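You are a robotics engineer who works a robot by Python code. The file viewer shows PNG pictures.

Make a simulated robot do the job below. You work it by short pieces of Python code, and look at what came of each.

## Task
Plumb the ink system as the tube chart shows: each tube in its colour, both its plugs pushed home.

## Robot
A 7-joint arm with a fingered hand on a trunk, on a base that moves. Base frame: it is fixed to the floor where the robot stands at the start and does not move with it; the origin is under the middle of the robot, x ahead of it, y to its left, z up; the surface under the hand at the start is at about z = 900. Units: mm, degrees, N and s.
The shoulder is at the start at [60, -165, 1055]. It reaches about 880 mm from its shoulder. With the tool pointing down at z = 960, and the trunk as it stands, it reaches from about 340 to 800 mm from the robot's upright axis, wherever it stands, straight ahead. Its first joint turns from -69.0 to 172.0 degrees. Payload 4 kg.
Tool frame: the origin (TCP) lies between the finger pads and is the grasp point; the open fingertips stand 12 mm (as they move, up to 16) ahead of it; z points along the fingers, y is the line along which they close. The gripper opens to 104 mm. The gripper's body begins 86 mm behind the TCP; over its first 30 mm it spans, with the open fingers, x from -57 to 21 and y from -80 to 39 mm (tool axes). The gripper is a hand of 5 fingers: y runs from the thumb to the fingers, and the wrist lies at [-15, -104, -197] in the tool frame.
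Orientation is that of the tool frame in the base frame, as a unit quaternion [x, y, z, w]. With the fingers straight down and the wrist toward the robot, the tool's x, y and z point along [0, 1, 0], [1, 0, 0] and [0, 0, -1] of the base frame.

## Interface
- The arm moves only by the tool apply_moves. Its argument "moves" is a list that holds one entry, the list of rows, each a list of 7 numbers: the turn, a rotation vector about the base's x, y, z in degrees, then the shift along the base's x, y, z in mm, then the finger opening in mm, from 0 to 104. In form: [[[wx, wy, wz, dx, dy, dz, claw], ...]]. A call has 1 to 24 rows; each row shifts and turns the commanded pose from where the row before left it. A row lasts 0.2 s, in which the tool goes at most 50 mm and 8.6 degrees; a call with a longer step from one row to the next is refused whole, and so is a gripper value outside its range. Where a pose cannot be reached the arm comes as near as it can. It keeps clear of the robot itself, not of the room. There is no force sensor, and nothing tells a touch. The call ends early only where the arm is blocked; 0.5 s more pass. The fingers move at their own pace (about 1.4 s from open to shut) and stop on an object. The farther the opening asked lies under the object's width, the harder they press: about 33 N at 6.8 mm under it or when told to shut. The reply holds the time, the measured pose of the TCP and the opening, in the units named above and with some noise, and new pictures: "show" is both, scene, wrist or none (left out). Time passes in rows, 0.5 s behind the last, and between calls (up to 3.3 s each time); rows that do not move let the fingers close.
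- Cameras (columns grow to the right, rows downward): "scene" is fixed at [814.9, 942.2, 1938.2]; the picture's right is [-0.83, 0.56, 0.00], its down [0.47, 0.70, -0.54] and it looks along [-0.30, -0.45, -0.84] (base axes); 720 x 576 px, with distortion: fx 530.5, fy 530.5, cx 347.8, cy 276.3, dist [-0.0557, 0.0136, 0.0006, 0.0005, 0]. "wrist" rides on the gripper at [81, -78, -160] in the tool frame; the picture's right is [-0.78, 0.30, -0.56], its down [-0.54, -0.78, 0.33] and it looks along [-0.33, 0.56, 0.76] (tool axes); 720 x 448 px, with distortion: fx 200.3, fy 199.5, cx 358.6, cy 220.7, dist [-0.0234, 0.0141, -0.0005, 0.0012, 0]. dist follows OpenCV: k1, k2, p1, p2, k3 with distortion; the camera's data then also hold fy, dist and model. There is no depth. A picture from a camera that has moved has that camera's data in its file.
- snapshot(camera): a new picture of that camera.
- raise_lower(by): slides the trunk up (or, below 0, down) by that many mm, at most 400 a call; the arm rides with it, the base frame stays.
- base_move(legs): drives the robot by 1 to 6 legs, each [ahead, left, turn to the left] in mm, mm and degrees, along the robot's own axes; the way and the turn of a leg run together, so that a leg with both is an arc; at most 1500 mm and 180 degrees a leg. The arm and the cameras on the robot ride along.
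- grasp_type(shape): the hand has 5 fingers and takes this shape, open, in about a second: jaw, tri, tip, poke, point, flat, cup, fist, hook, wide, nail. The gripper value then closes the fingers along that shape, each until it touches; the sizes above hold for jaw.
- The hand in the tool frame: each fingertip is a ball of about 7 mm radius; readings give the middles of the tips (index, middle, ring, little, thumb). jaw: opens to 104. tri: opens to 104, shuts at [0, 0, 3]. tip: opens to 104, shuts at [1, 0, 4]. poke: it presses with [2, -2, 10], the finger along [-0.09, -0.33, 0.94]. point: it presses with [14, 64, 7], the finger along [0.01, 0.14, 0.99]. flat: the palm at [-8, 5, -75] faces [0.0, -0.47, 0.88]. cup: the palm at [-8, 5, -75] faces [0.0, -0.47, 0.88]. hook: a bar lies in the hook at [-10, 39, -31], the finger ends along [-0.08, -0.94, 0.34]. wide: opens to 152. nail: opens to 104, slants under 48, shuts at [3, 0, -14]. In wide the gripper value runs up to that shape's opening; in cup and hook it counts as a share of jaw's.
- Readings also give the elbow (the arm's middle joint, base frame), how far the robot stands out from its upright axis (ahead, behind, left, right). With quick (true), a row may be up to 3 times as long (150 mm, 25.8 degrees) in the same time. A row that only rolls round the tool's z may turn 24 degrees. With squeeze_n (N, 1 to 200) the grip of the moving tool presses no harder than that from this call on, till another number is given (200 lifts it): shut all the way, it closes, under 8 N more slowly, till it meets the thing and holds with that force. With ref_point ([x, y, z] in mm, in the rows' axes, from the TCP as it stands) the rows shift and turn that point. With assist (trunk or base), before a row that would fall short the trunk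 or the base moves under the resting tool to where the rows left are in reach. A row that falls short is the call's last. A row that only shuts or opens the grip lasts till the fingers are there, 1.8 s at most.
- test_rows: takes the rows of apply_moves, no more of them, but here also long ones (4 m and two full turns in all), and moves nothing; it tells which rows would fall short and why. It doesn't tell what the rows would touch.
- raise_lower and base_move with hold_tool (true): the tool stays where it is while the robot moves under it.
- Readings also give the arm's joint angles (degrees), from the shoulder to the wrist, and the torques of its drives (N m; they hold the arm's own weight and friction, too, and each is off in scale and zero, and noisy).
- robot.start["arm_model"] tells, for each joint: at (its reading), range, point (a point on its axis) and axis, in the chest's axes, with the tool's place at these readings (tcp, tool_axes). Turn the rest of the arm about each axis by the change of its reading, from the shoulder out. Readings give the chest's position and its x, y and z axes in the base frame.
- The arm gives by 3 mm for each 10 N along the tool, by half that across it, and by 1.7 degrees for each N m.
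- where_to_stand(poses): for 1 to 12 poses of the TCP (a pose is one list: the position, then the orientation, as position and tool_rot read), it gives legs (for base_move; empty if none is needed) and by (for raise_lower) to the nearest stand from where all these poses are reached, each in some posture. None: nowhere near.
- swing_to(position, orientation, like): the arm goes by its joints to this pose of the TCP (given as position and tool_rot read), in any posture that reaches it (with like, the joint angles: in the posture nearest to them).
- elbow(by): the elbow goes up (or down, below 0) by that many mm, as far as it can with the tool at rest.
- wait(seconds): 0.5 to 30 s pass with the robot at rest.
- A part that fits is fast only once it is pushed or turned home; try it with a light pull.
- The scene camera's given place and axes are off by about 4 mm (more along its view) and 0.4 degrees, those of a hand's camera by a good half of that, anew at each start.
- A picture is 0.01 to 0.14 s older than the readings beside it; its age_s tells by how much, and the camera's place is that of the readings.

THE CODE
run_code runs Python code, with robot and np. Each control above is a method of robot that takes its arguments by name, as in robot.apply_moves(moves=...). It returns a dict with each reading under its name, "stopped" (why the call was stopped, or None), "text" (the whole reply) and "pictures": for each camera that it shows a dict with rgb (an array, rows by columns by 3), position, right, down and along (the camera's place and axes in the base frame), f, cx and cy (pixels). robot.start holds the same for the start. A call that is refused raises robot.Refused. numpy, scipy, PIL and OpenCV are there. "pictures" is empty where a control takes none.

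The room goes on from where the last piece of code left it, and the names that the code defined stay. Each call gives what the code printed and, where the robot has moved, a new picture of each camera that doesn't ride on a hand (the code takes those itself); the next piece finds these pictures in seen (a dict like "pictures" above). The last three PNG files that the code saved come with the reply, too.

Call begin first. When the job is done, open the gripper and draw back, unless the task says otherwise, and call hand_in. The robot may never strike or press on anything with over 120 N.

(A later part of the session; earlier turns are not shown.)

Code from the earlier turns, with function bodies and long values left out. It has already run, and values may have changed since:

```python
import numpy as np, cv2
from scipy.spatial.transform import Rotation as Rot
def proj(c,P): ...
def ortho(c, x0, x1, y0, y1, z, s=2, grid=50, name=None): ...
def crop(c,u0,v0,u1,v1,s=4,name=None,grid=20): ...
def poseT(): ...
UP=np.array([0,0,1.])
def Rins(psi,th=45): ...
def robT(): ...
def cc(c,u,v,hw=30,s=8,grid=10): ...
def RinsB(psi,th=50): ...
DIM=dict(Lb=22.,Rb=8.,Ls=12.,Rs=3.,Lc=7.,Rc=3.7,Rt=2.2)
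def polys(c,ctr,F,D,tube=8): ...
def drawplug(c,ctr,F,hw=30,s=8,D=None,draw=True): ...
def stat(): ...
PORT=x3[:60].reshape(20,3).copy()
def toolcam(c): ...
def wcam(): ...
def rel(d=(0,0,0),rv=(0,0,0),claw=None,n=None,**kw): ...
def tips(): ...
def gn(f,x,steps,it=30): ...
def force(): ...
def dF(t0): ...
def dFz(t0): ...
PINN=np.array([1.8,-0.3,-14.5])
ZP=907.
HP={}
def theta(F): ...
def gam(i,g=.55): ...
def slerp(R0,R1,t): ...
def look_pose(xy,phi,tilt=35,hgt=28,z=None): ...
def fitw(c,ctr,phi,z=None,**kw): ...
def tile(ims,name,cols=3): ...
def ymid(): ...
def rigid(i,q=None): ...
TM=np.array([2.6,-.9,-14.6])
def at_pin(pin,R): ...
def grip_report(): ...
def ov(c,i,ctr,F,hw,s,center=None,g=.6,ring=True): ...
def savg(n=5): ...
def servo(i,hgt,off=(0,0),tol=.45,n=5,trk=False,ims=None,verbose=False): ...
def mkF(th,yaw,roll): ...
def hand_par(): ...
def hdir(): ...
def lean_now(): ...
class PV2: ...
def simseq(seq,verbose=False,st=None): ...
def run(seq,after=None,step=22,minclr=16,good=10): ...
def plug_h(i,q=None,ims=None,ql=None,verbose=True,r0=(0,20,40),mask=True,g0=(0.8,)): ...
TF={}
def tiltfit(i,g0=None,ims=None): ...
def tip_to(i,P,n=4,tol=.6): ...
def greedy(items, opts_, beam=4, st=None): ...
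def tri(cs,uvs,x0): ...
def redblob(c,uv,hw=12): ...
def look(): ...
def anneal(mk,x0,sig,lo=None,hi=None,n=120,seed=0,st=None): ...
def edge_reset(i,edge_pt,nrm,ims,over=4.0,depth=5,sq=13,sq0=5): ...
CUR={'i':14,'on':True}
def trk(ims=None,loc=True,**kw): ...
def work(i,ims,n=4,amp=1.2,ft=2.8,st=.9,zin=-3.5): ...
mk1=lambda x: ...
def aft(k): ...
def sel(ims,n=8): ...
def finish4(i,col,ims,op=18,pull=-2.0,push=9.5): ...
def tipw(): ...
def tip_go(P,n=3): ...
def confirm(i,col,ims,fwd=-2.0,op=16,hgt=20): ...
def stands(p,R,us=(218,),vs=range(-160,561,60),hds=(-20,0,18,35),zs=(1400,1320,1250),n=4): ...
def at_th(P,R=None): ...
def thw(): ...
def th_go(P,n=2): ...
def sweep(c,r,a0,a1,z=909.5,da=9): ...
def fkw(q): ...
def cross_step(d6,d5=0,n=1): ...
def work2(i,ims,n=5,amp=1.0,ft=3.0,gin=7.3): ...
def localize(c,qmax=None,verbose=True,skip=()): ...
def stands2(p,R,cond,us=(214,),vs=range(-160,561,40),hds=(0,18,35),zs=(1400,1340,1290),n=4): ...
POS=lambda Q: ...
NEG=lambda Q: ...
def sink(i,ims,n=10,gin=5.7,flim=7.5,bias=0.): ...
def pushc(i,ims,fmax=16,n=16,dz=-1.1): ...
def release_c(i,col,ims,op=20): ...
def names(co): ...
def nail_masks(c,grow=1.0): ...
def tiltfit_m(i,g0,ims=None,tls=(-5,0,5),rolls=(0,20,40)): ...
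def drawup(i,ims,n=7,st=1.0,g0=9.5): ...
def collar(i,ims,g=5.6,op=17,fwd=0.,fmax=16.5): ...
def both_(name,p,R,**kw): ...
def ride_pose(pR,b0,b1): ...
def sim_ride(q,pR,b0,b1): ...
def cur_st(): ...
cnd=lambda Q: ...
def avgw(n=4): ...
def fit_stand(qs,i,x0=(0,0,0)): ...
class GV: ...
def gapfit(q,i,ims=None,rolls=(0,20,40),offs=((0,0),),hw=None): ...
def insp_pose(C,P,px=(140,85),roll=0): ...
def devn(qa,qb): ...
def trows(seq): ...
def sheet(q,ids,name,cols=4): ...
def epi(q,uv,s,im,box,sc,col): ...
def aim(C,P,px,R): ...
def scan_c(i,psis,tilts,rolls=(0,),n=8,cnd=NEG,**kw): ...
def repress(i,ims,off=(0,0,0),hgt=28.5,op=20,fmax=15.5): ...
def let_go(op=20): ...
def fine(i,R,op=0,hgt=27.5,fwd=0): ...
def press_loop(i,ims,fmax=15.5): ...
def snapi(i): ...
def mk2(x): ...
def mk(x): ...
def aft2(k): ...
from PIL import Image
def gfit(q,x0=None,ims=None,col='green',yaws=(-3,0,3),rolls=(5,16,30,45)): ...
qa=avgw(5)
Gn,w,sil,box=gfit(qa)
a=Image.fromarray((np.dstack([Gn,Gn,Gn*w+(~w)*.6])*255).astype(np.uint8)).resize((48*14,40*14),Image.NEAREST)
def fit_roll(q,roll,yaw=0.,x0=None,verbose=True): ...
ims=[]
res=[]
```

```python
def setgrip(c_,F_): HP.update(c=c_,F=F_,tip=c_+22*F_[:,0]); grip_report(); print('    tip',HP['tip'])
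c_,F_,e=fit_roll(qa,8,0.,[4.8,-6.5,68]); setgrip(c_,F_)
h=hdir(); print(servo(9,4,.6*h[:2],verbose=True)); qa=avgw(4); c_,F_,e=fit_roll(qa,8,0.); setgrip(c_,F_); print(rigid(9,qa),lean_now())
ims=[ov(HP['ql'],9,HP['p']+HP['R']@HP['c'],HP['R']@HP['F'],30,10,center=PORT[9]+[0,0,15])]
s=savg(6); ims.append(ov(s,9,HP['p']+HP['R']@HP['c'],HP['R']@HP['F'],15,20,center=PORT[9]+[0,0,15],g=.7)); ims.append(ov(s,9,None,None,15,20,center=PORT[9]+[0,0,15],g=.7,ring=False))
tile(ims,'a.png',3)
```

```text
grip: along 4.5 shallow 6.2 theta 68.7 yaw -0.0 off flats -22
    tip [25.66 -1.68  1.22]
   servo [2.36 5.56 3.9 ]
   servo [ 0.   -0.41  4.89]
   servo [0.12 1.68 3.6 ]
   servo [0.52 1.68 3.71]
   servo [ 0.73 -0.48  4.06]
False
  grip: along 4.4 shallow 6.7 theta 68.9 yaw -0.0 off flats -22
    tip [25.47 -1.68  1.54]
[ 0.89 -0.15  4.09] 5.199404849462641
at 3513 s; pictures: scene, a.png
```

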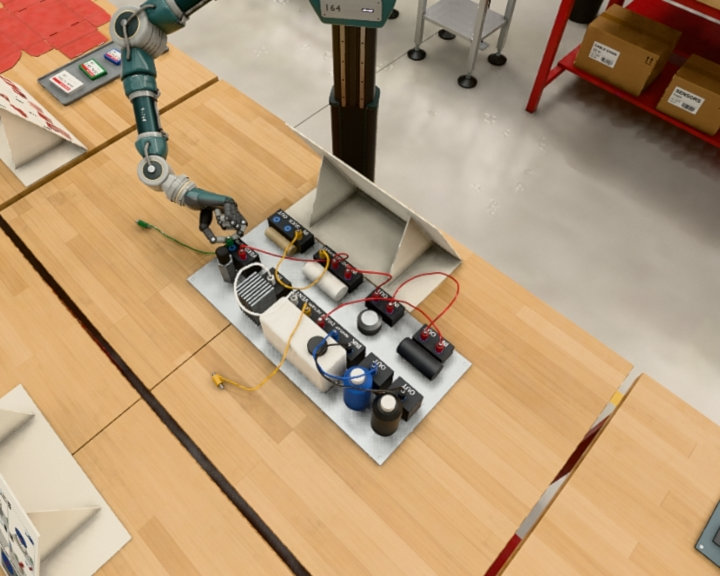

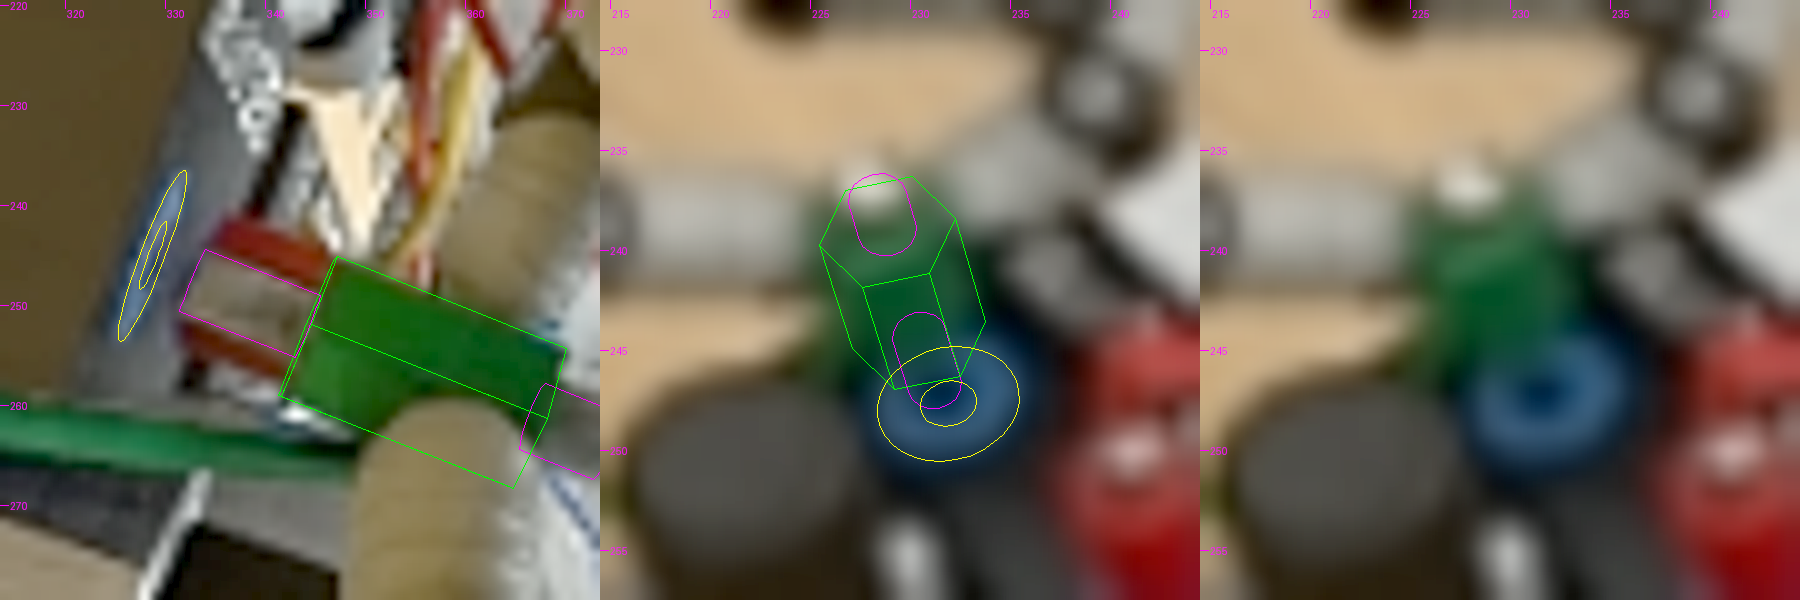

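```python
h=hdir(); y=np.cross(UP,h); print(h)
d=np.mean([rigid(9) for k in range(3)],0); print(d, d@h, d@y)
e=(2.2*h-d)*[1,1,0]; rel(e+[0,0,-.8],squeeze_n=8); rel()
HP['t0']=t0=force()[0]; ims=[]
for k in range(9):
    d=rigid(9); f=dFz(t0); print('h %.1f y %.1f z %.1f F %.1f'%(d@h,d@y,d[2],f),dF(t0).round(1),tips()); ims.append(gam(cc(HP['ql'],349,253,26,8),.55))
    if f>2 or d[2]<-5: break
    rel(-np.clip((d@y)*.5,-.5,.5)*y+[0,0,-1.1])
x,e=tiltfit_m(9,9.5,ims); print(x.round(1),e); tile(ims,'a.png',4)
```

```text
[ 0.41  0.91 -0.  ]
[ 0.89 -0.15  4.09] 0.22542154875522136 -0.8714589345823589
h 1.5 y 0.3 z 4.4 F -0.0 [-0. -0. -0.] (7.1, [3.4, 10.2, -12.8], [2.2, -14.0, -15.2])
h 1.6 y -0.1 z 2.6 F -0.8 [-0.8 -0.5 -0.3] (7.1, [3.4, 10.2, -12.8], [2.2, -14.0, -15.2])
h 1.0 y -0.7 z 2.0 F -1.1 [-1.  -0.7 -0.4] (7.1, [3.4, 10.2, -12.8], [2.2, -14.0, -15.2])
h 1.2 y -0.2 z 0.4 F -0.2 [-0.7 -0.7  0.3] (7.1, [3.4, 10.2, -12.8], [2.2, -14.0, -15.2])
h 1.6 y 1.4 z -0.8 F 0.5 [-1.4  0.4  0.6] (7.1, [3.4, 10.2, -12.8], [2.2, -14.0, -15.2])
h 1.1 y -0.1 z -0.9 F 1.9 [-1.9  0.4  2.1] (7.1, [3.4, 10.2, -12.8], [2.2, -14.0, -15.2])
h 1.1 y -1.6 z -1.7 F 1.9 [-1.7  0.2  2.2] (7.6, [3.4, 10.2, -12.8], [2.2, -14.0, -15.2])
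h 2.3 y 1.0 z -2.9 F 3.6 [-1.4  0.6  3.6] (7.1, [3.8, 10.4, -13.1], [2.2, -14.0, -15.2])
[ 8.5 -1.8  9.1 38.1 -0.2] 74.71199887960495
at 3518 s; pictures: scene, a.png
```

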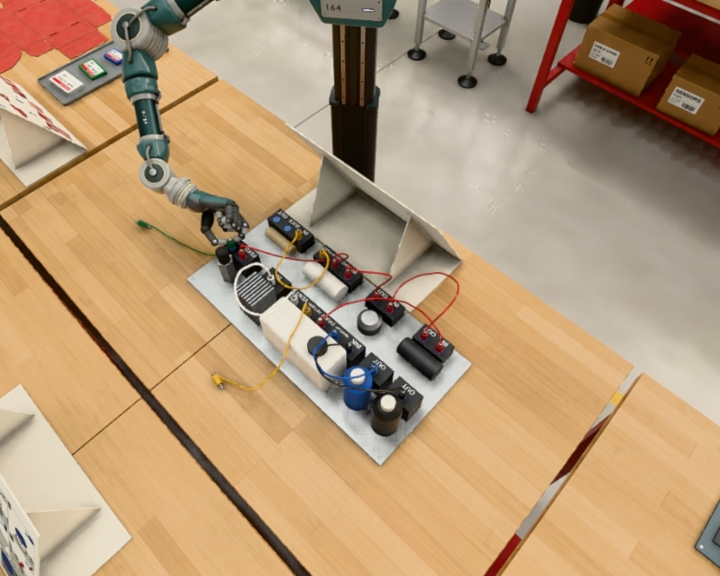

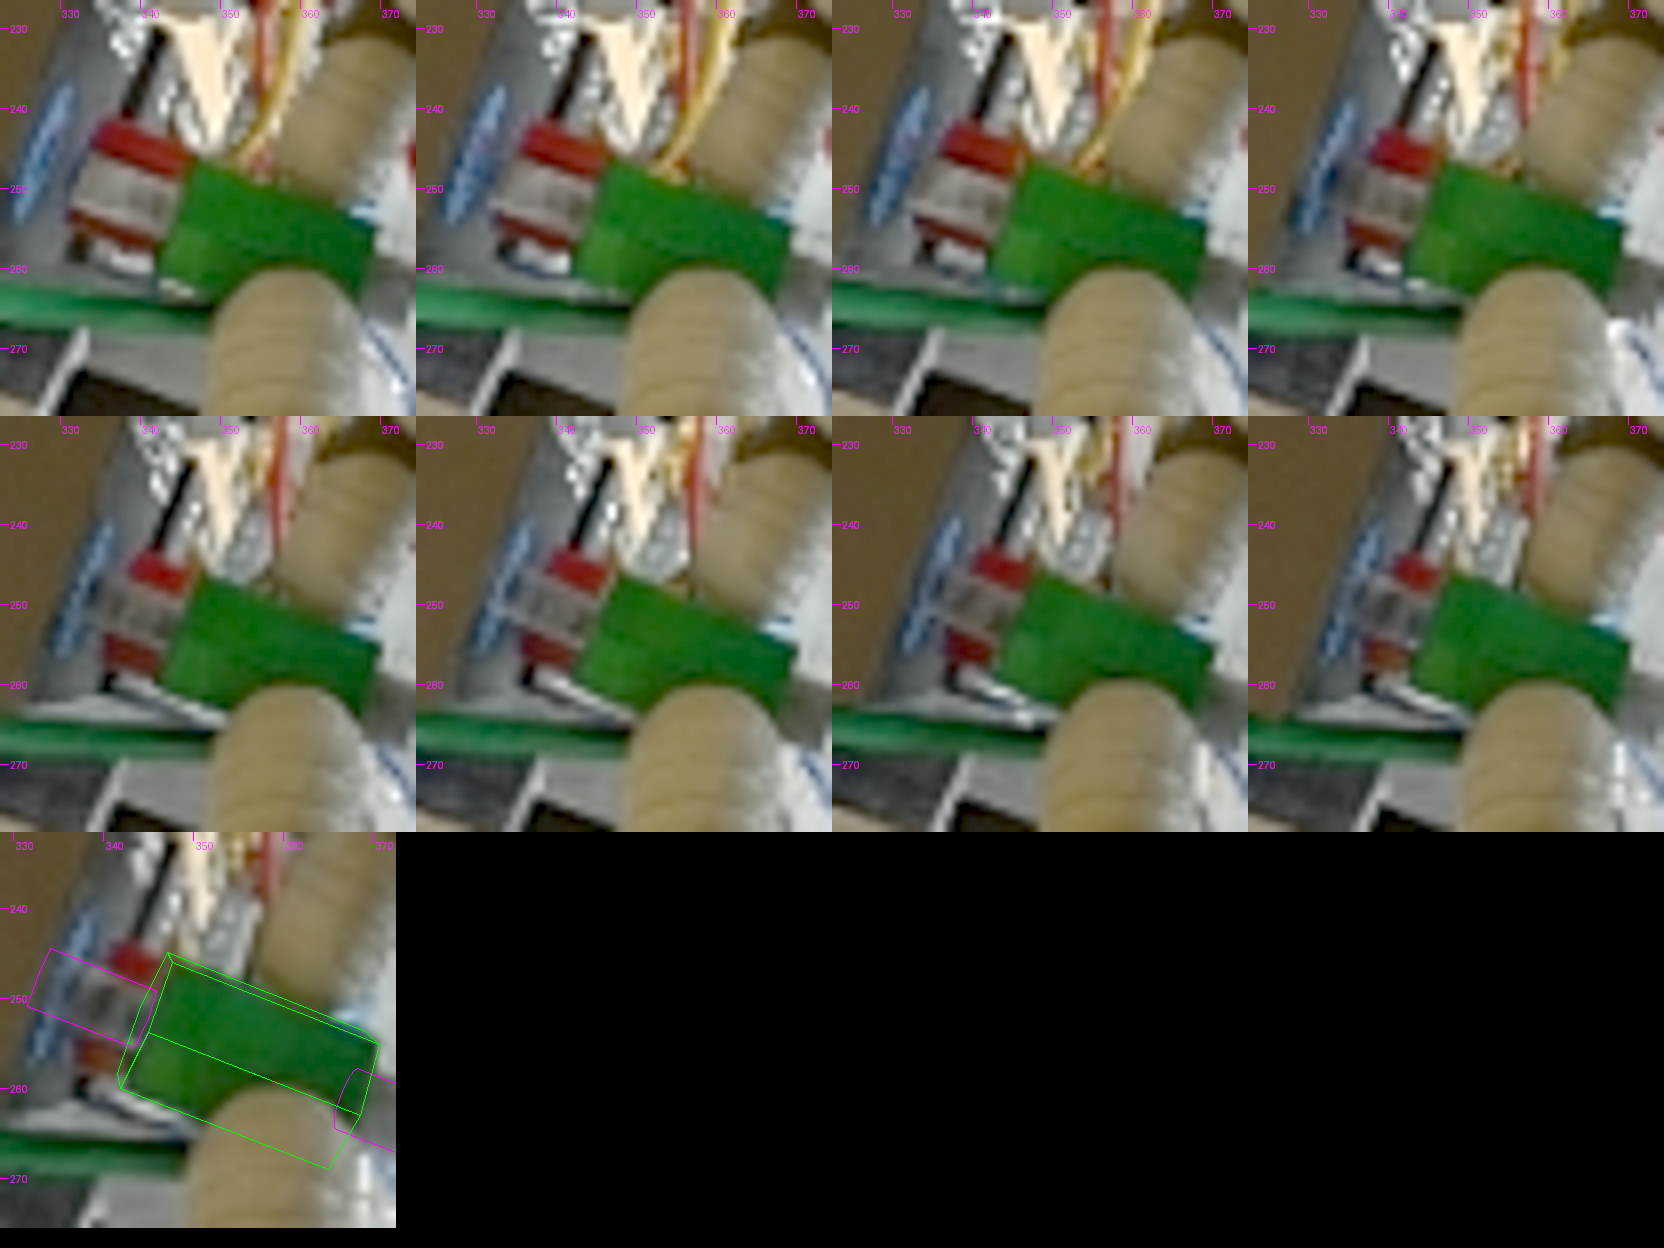

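```python
ims=[]; drawup(9,ims,n=4,g0=8.5); x,e=tiltfit_m(9,TF[9][0],ims); print(x.round(1),e); tile(ims,'a.png',4)
```

```text
h 1.3 y 1.5 z -3.4 F 3.7 [-0.9  2.2  2.6] (7.0, [4.1, 10.0, -11.6], [2.2, -14.0, -15.2]) [ 8.2  0.7  6.  24.7 -0. ] 81
h -0.4 y 0.4 z -3.2 F 3.9 [-1.4  2.5  2.8] (7.0, [4.1, 10.0, -11.6], [2.2, -14.0, -15.2]) [  8.5   1.3   3.8 -20.5  -0.5] 79
h -1.2 y -0.0 z -3.3 F 3.5 [-0.6  1.6  2.7] (7.1, [3.7, 9.9, -13.0], [2.2, -14.0, -15.2]) [  8.4   0.3   1.5 -21.6  -0.5] 74
h -2.2 y -0.3 z -3.4 F 4.0 [-0.2  1.8  3. ] (7.3, [3.7, 9.9, -13.0], [2.2, -14.0, -15.2]) [ 8.3  0.5 -0.2 41.3 -0.3] 76
[  8.3   0.4  -0.2 -20.   -0.3] 77.1513086860717
at 3521 s; pictures: scene, a.png
```

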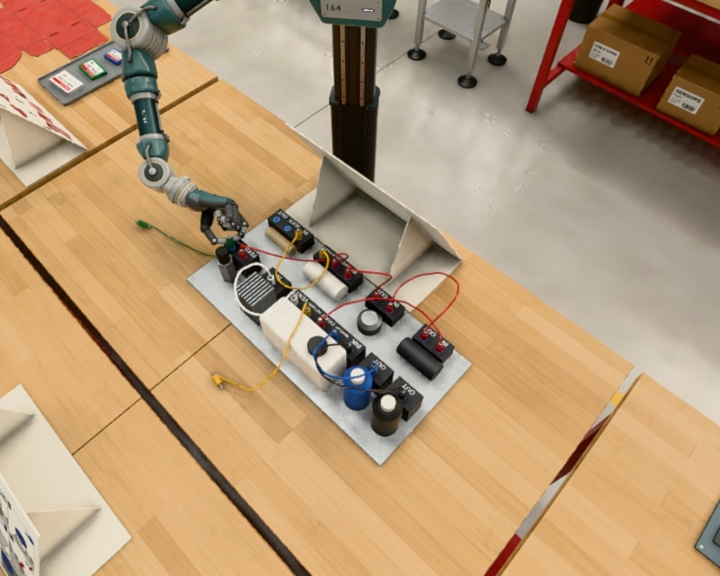

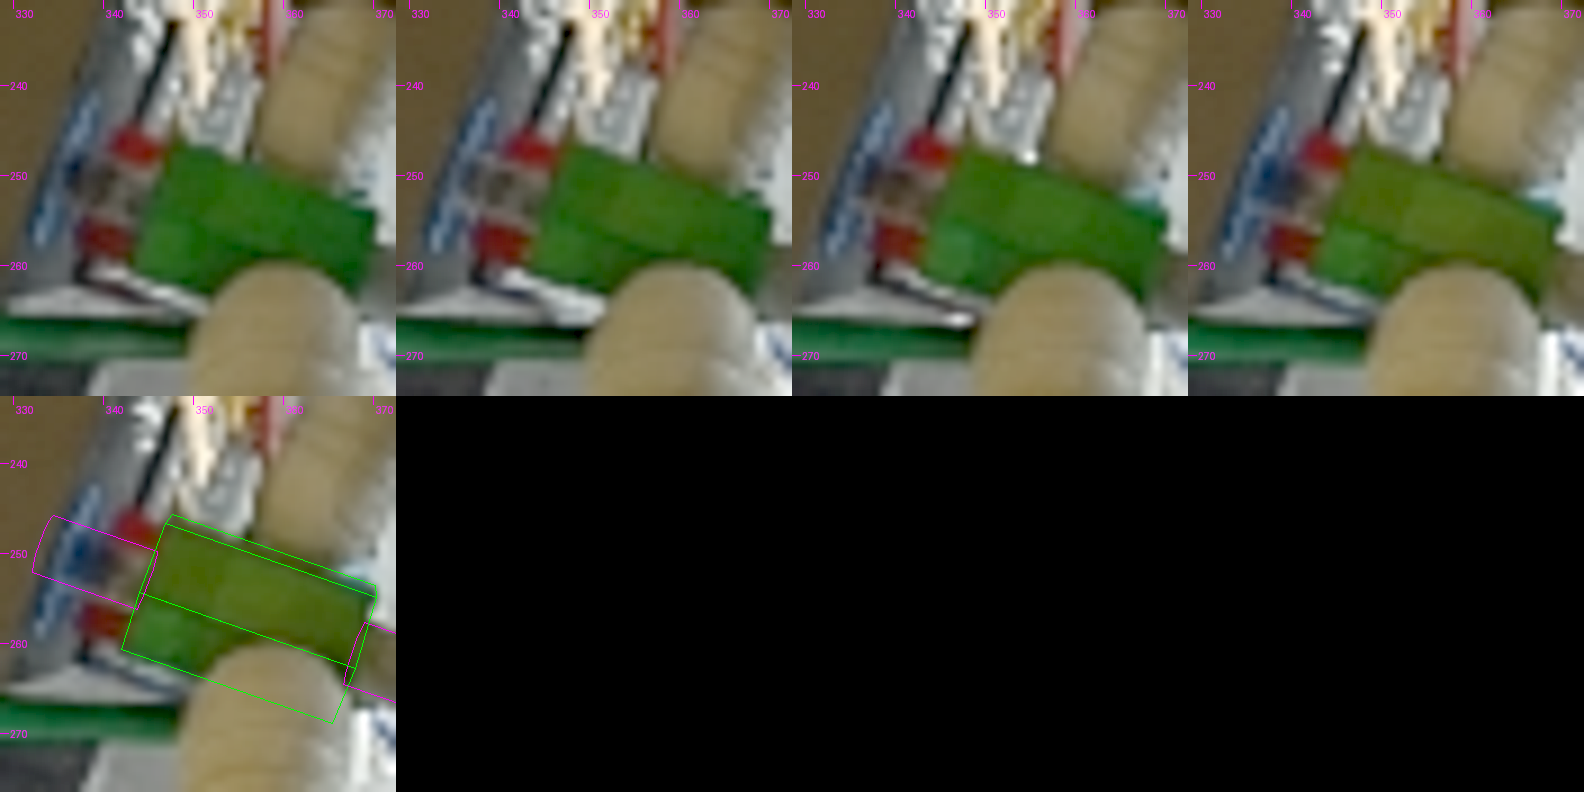

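```python
ims=[]; g=sink(9,ims,n=6,flim=6); tile(ims,'a.png',4)
```

```text
[-0.8  0.7  4.9] 5.1 z -3.7 [  8.    0.7   0.2 -20.6  -0.4] 68 (7.2, [3.7, 9.9, -13.0], [2.2, -14.0, -15.2]) [-3.2 -5.7 23.9]
   [-1.1  0.8  5.5] 5.7 z -4.2 [  7.5   1.7   0.6 -19.9   0.2] 74 (7.3, [3.7, 9.9, -13.0], [2.2, -14.0, -15.2]) [-4.3 -4.4 23.4]
   [-1.4  1.1  3.8] 4.1 z -5.1 [  6.7   1.    1.  -20.3  -0.4] 76 (7.3, [3.7, 9.9, -13.0], [2.2, -14.0, -15.2]) [-3.6 -4.9 22.5]
   [-1.2  0.4  5.1] 5.1 z -6.1 [  6.    2.4   0.6 -19.1  -0.1] 88 (7.3, [3.7, 9.9, -13.0], [2.9, -13.8, -14.9]) [-4.  -5.3 21.5]
   [-1.6  0.2  5.4] 5.1 z -6.0 [  6.1   1.7  -0.1 -22.   -0.2] 71 (7.4, [3.7, 9.9, -13.0], [2.9, -13.8, -14.9]) [-3.9 -5.  21.6]
   [-1.2  0.3  6.2] 6.1 z -6.1 [  6.    1.5   0.3 -21.8  -0.2] 77 (7.4, [3.7, 9.9, -13.0], [2.9, -13.8, -14.9]) [-3.8 -4.9 21.5]
at 3523 s; pictures: scene, a.png
```

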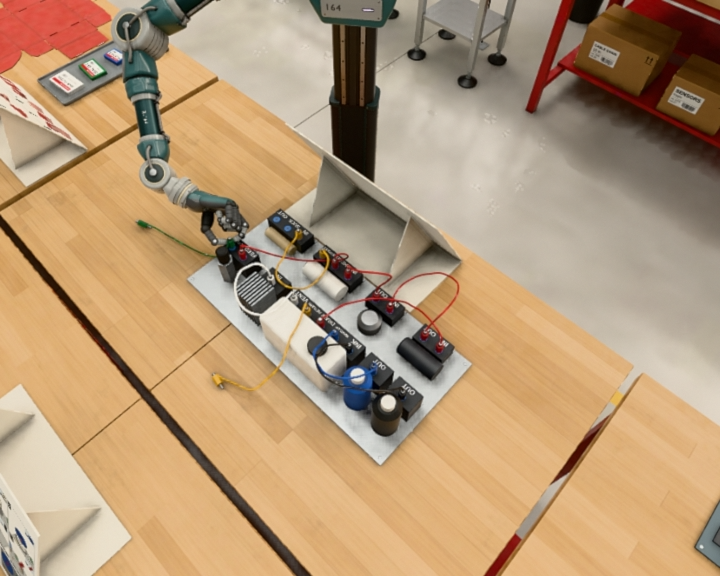

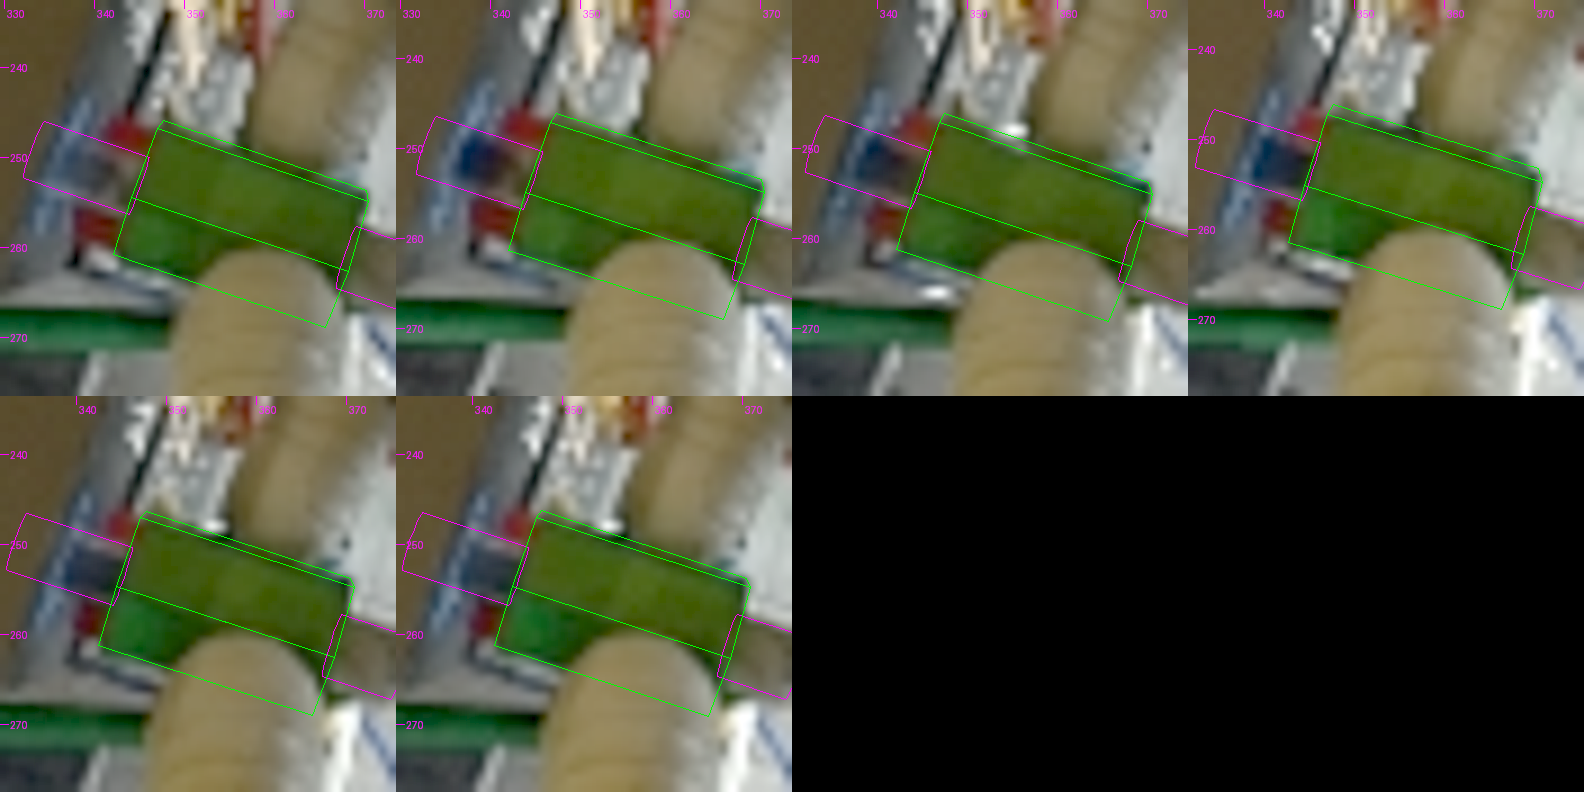

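```python
ims=[]; g=collar(9,ims,g=5.8); print(g); tile(ims,'a.png',4)
```

```text
pin [ 0.1 -0.3 32.1]
free [ 5.6  0.4  0.8 44.3 -0.2] 95
(7.7, [4.6, 9.8, -14.0], [2.0, -12.0, -15.7]) [-1.2 -0.9  4.4]
held [  5.2   0.3   2.4 -16.3  -0.2] 60
  F 5.6 gap 5.2 tilt 0.0 2.3 [-1.7 -0.9  6.4] pin [ 0.2 -0.7 33.2] op 7.7 ix 4.6 th 2.0
  F 6.1 gap 5.1 tilt -0.3 2.5 [-1.7 -0.7  6.9] pin [ 0.3 -0.7 33. ] op 7.7 ix 4.6 th 2.0
  F 6.9 gap 4.9 tilt 0.6 2.2 [-1.5 -0.7  7.6] pin [-0.2 -0.9 32.5] op 7.6 ix 4.6 th 2.0
  F 9.6 gap 4.2 tilt 2.0 2.4 [-1.   0.1  9.7] pin [-0.6 -0.7 31.5] op 7.7 ix 4.6 th 2.0
  F 10.4 gap 3.8 tilt 1.1 2.3 [-2.1 -0.9 11.3] pin [-0.7  0.1 30.9] op 7.7 ix 4.6 th 1.0
  F 11.6 gap 3.4 tilt 0.8 1.0 [-1.9  0.5 11.8] pin [-0.6 -0.4 30.3] op 7.7 ix 4.6 th 1.0
  F 9.0 gap 0.9 tilt 0.3 1.9 [-1.3 -0.4  9.5] pin [-0.3 -1.4 27.7] op 7.7 ix 4.6 th 1.0
  F 9.8 gap 0.2 tilt -0.4 1.5 [-1.5 -0.2 10.2] pin [ 0.  -1.4 26.9] op 7.7 ix 4.6 th 1.0
  F 9.4 gap 0.5 tilt -0.4 -1.2 [-1.7 -0.7 10.1] pin [ 0.1 -1.5 26.8] op 7.7 ix 4.6 th 1.0
  F 12.2 gap -0.0 tilt -0.2 1.3 [-1.8 -0.5 12.9] pin [-0.2 -0.4 26.6] op 7.7 ix 4.6 th 1.0
  F 14.0 gap -0.0 tilt -0.9 0.2 [-1.4  0.1 14.2] pin [-0.3 -0.3 26.3] op 7.7 ix 4.6 th 1.0
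-0.04561319771833938
at 3534 s; pictures: scene, a.png
```

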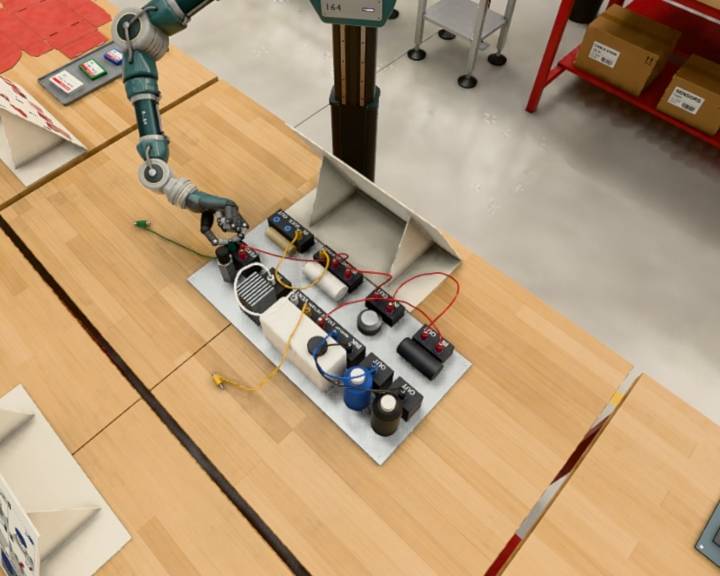

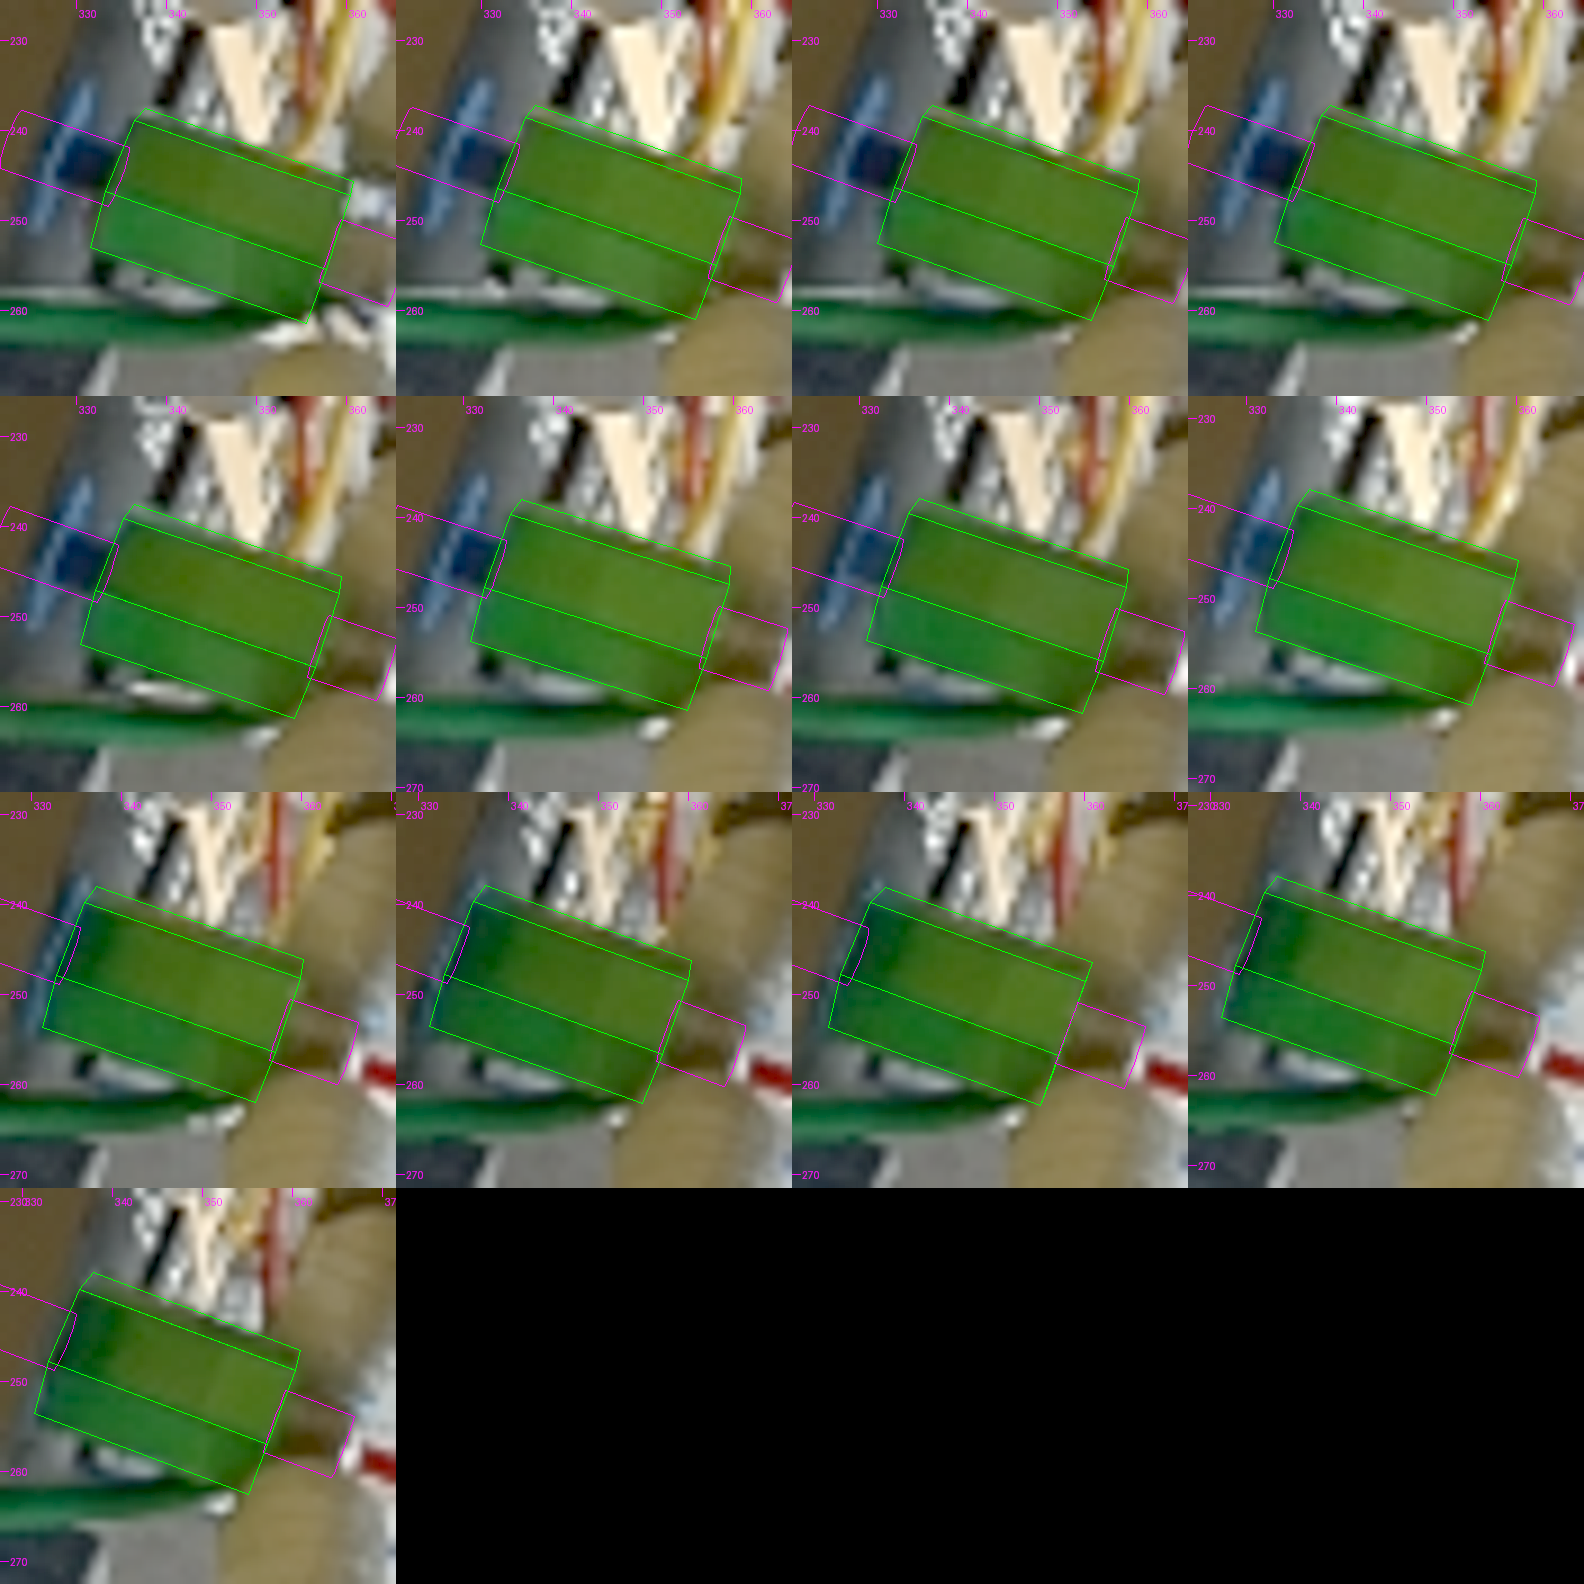

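```python
ims=[]
for k in range(2):
    rel([0,0,-1.1]); rigid(9); x,e=tiltfit(9); print(round(dFz(HP['t0']),1),x.round(1),tips())
g=release_c(9,'green',ims,op=17); h=hdir(); rel(-h*14); qa=avgw(6); plug_h(9,qa,ims); tile(ims,'a.png',4)
```

```text
16.0 [ -0.1  -1.4   1.  -12.7  -0.3] (8.2, [4.6, 9.8, -14.0], [1.0, -11.8, -15.9])
18.4 [  0.   -1.    0.1 -12.2  -0.4] (8.3, [4.6, 9.8, -14.0], [-0.3, -12.3, -16.4])
gap 58 [-0.2, -8.9, -0.0, -0.2]
gap 65 [-0.1, -12.9, 0.5, 0.0]
at 3541 s; pictures: scene, a.png
```

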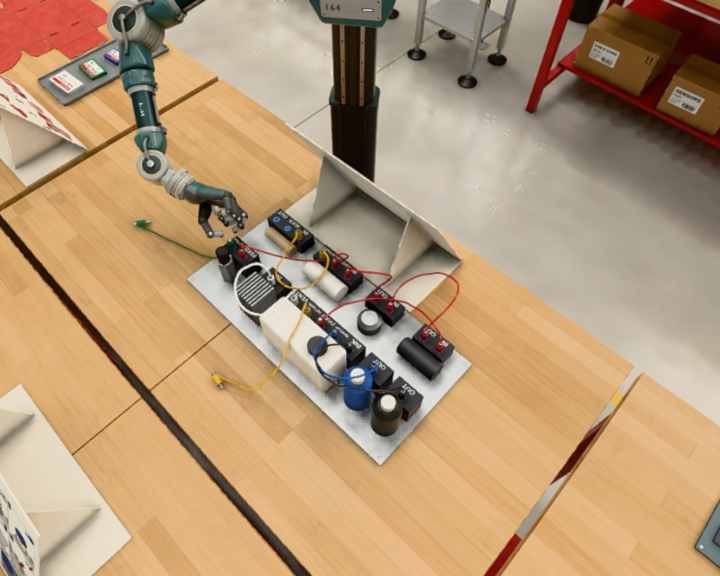

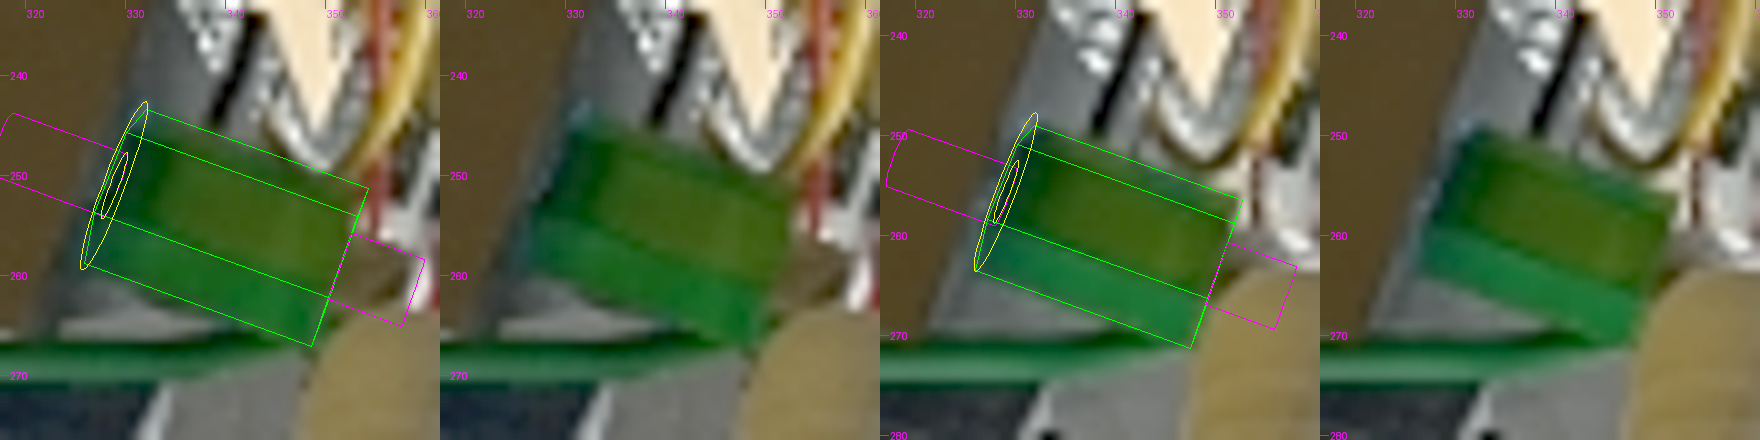

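```python
rel(-h*15+[0,0,15]); rel([0,0,50]); stat()
s=savg(4); ortho(s,620,900,-330,100,907,s=3,name='a.png')
```

```text
t 3542.7 tcp [ 651.63   36.93 1055.2 ] q [ 46.  70. -77.  92. -18.  42.  -2.] elb [ 515. -390. 1311.] open 18.0 clr [144.  70.] chest [ 115.  -93. 1401.]
at 3543 s; pictures: scene, a.png
```

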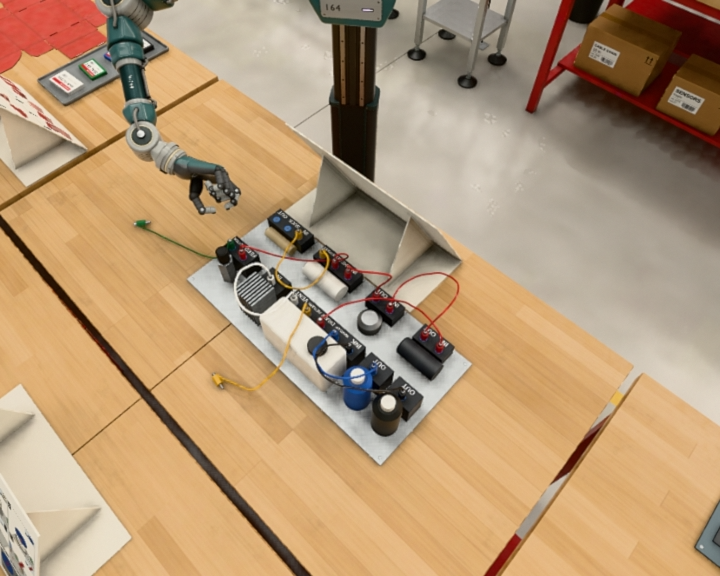

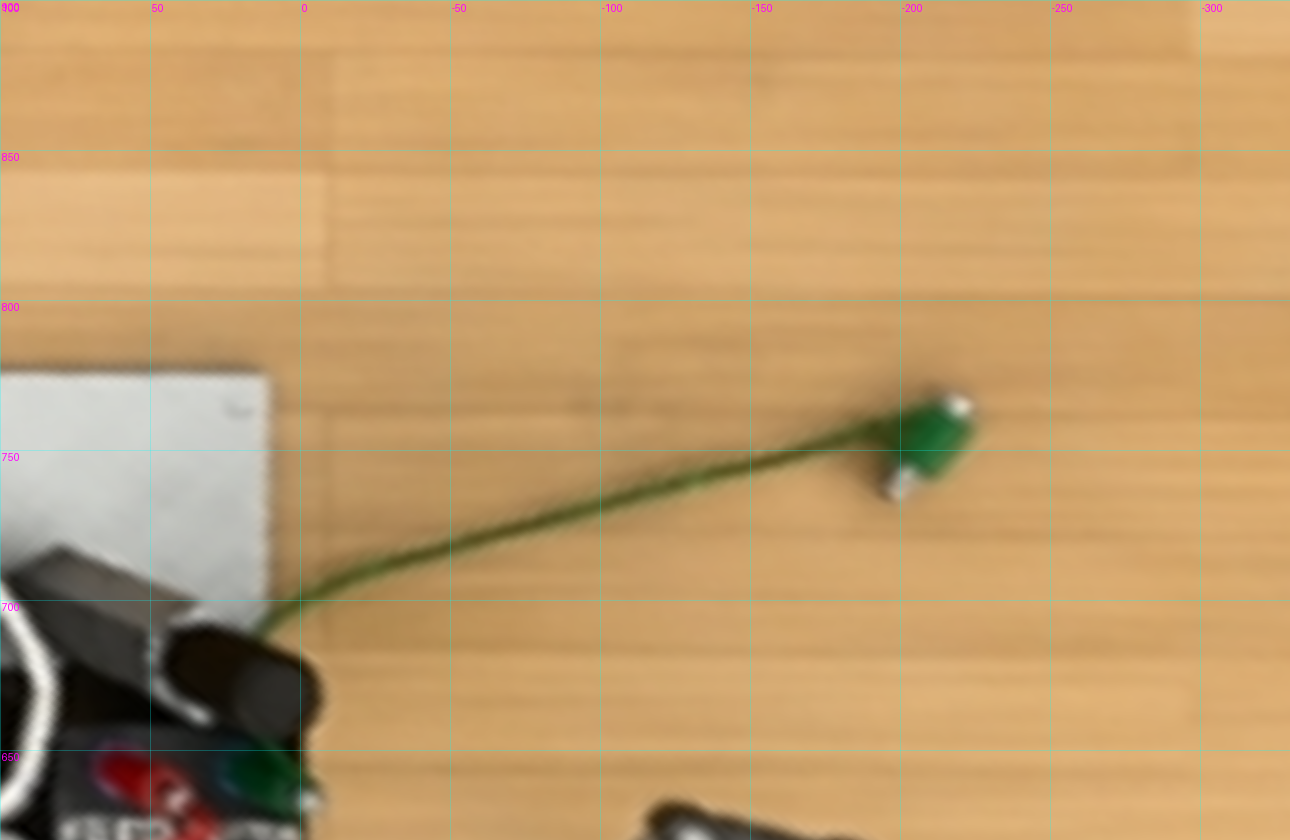

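```python
c=wcam(); print(c['position'],proj(c,np.array([752,-210,907.])))
s=savg(8)
a=ortho(s,720,790,-250,-170,907,s=9,grid=10); 
tile([Image.fromarray(c['rgb']),a],'a.png',2)
```

```text
[ 648.58 -153.02 1051.25] [-4.32e+26  9.58e+25]
at 3543 s; pictures: a.png
```

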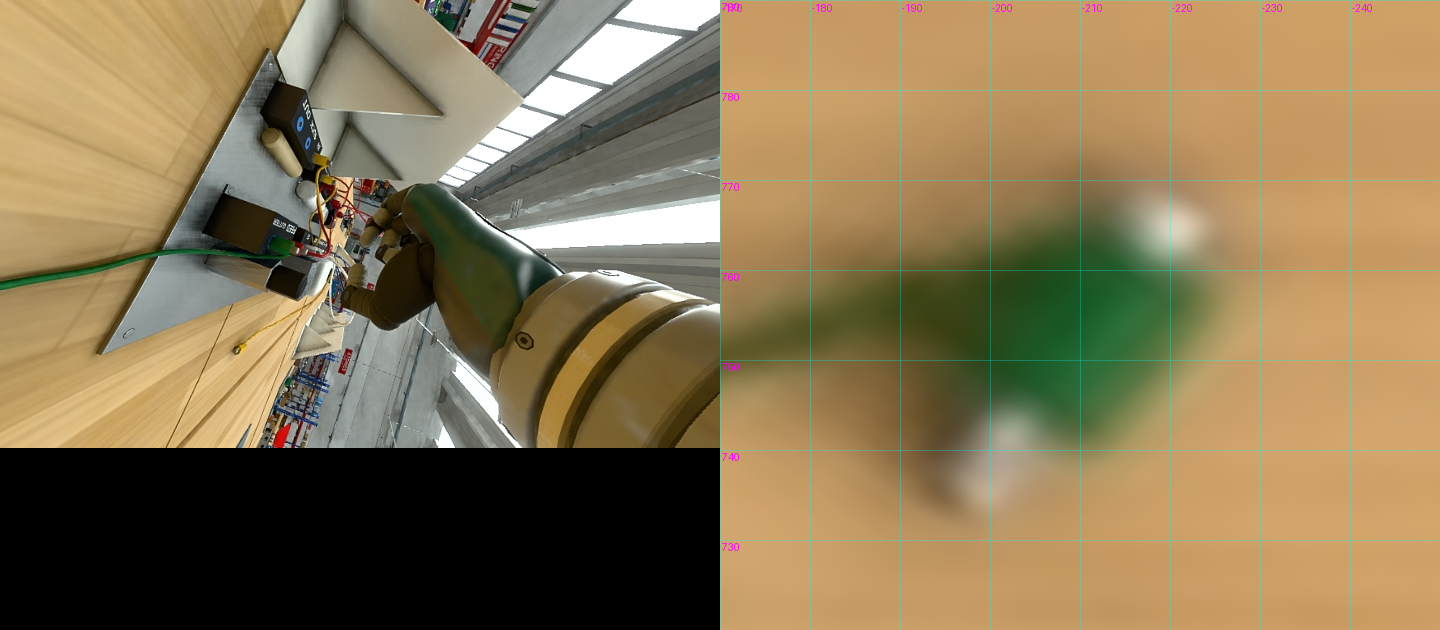

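```python
print(robT(), PINN, TM)
seq=[at_pin([700,-100,1060],RinsB(70,30)),at_pin([735,-190,1010],Rins(-105,5)),look_pose([752,-210],-95,25,hgt=45)]
print(simseq(seq,True)[0])
```

```text
(np.float64(114.24738146782917), np.float64(-92.3581930731883), 35.0) [  1.8  -0.3 -14.5] [  2.6  -0.9 -14.6]
   [ 700. -100. 1060.] q[ 65.  71. -88.  76. -44.  72.  32.] clr 161 fing 80 marg 43 j6 47 err 0.0 score 23.5
   [ 735. -190. 1010.] q[ 70.  54. -98.  45. -61.  97.  39.] clr 178 fing 102 marg 18 j6 77 err 0.0 score 23.3
   [ 773. -213.  952.] q[  61.   31.  -77.   11. -101.  103.   25.] clr 115 fing 50 marg 9 j6 101 err 23.2 score -100.0
-97.35493834715228
at 3543 s; pictures: none, as the robot has not moved
```

```python
for ph in (-135,-110,-90,-65,-40,0,100,142):
    R=Rins(ph,34); p=np.array([752,-210,907.])-R@PINN; print('phi',ph)
    o=stands2(p,R,POS,us=(60,140,214),vs=range(-160,200,60),hds=(-20,0,18,35),zs=(1400,1320),n=2)
```

```text
phi -135
   s 24 (214, -160, 35, 1320) [  73.   47. -120.   49.  -39.   92.   79.] clr 101
   s 24 (214, -100, 35, 1320) [  74.   53. -123.   50.  -39.   92.   74.] clr 101
phi -110
   s 24 (214, 20, 35, 1400) [  60.   48. -123.   35.  -54.   92.   44.] clr 101
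   s 24 (214, -40, 35, 1400) [  62.   44. -122.   37.  -53.   93.   50.] clr 101
phi -90
   s 30 (214, 140, 35, 1400) [  53.   60. -110.   45.  -80.   87.   31.] clr 101
   s 28 (214, 80, 35, 1400) [  58.   57. -114.   50.  -78.   88.   38.] clr 101
phi -65
   s 35 (140, 140, 35, 1400) [  56.   56. -113.   41.  -94.   81.   16.] clr 101
   s 34 (214, 140, 35, 1400) [  50.   68. -104.   67. -104.   83.   31.] clr 101
phi -40
   s 41 (140, 140, 35, 1400) [  50.   67. -104.   65. -121.   75.   17.] clr 82
   s 38 (60, 80, 35, 1400) [  55.   50. -104.   39. -115.   76.    4.] clr 82
phi 0
   s 32 (60, -160, 18, 1320) [  75.   25. -115.   66. -133.   84.   -0.] clr 101
   s 30 (60, -160, 18, 1400) [  65.   18. -116.   49. -135.   75.   -1.] clr 101
phi 100
   s 52 (140, -40, 35, 1400) [ 19.  78. -76.  71.  42.  22.  85.] clr 101
   s 52 (140, -100, 35, 1400) [ 16.  75. -67.  77.  43.  12.  81.] clr 101
phi 142
   s 52 (214, -100, 35, 1400) [ 29.  73. -80.  67.  -8.  44. 102.] clr 101
   s 52 (214, -160, 35, 1400) [ 33.  70. -81.  71. -14.  37. 110.] clr 101
at 3543 s; pictures: none, as the robot has not moved
```

```python
Rl=look_pose([752,-210],180,30,hgt=40)
R0=poseT()[1]
seq=[at_pin([690,-70,1060],slerp(R0,Rl[1],.3)),('b',214,-100,35,1400),at_pin([735,-160,1030],slerp(R0,Rl[1],.65)),(Rl[0]+[0,0,30],Rl[1]),Rl]
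print(simseq(seq,True)[0]); print(Rot.from_matrix(Rl[1]@R0.T).as_rotvec(degrees=True))
```

```text
[ 690.  -70. 1060.] q[ 55.  76. -84.  85. -23.  52.  33.] clr 155 fing 77 marg 53 j6 44 err 0.0 score 23.6
   ('b', 214, -100, 35, 1400) q[ 51.  85. -87. 107. -23.  36.  32.] clr 206 fing 0 marg 37 j6 36 err 0.0 score 23.5
   [ 735. -160. 1030.] q[ 55.  83. -89.  89. -31.  54.  71.] clr 192 fing 120 marg 39 j6 39 err 0.0 score 23.5
   [ 755. -229.  977.] q[ 54.  72. -95.  61. -31.  72.  97.] clr 125 fing 69 marg 43 j6 56 err 0.0 score 23.5
   [ 755. -229.  947.] q[ 51.  68. -95.  55. -29.  72.  93.] clr 95 fing 39 marg 43 j6 72 err 0.0 score 23.5
23.937557077083532
[-53.12  82.08 -50.29]
at 3543 s; pictures: none, as the robot has not moved
```

```python
rel(claw=40); print(run(seq,step=22)); c=wcam(); CUR.update(i=18,col='green',tube=False)
ctr,F,x,rs=fitw(c,np.array([752,-210,ZP]),142,span=8,dphi=(-15,0,15)); print(ctr,x,rs)
tile([Image.fromarray(c['rgb']),drawplug(c,ctr,F,45,5)],'a.png',2)
```

```text
t 3551.9 tcp [ 749.46 -229.73  932.  ] q [ 48.  68. -89.  56. -33.  72.  94.] elb [ 618. -387. 1304.] open 40.2 clr [94. 38.] chest [ 215. -101. 1401.]
True
[ 753.76 -207.98  907.  ] [ 753.76 -207.98  141.88   -1.4 ] 7.379570724903584
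at 3552 s; pictures: scene, a.png
```

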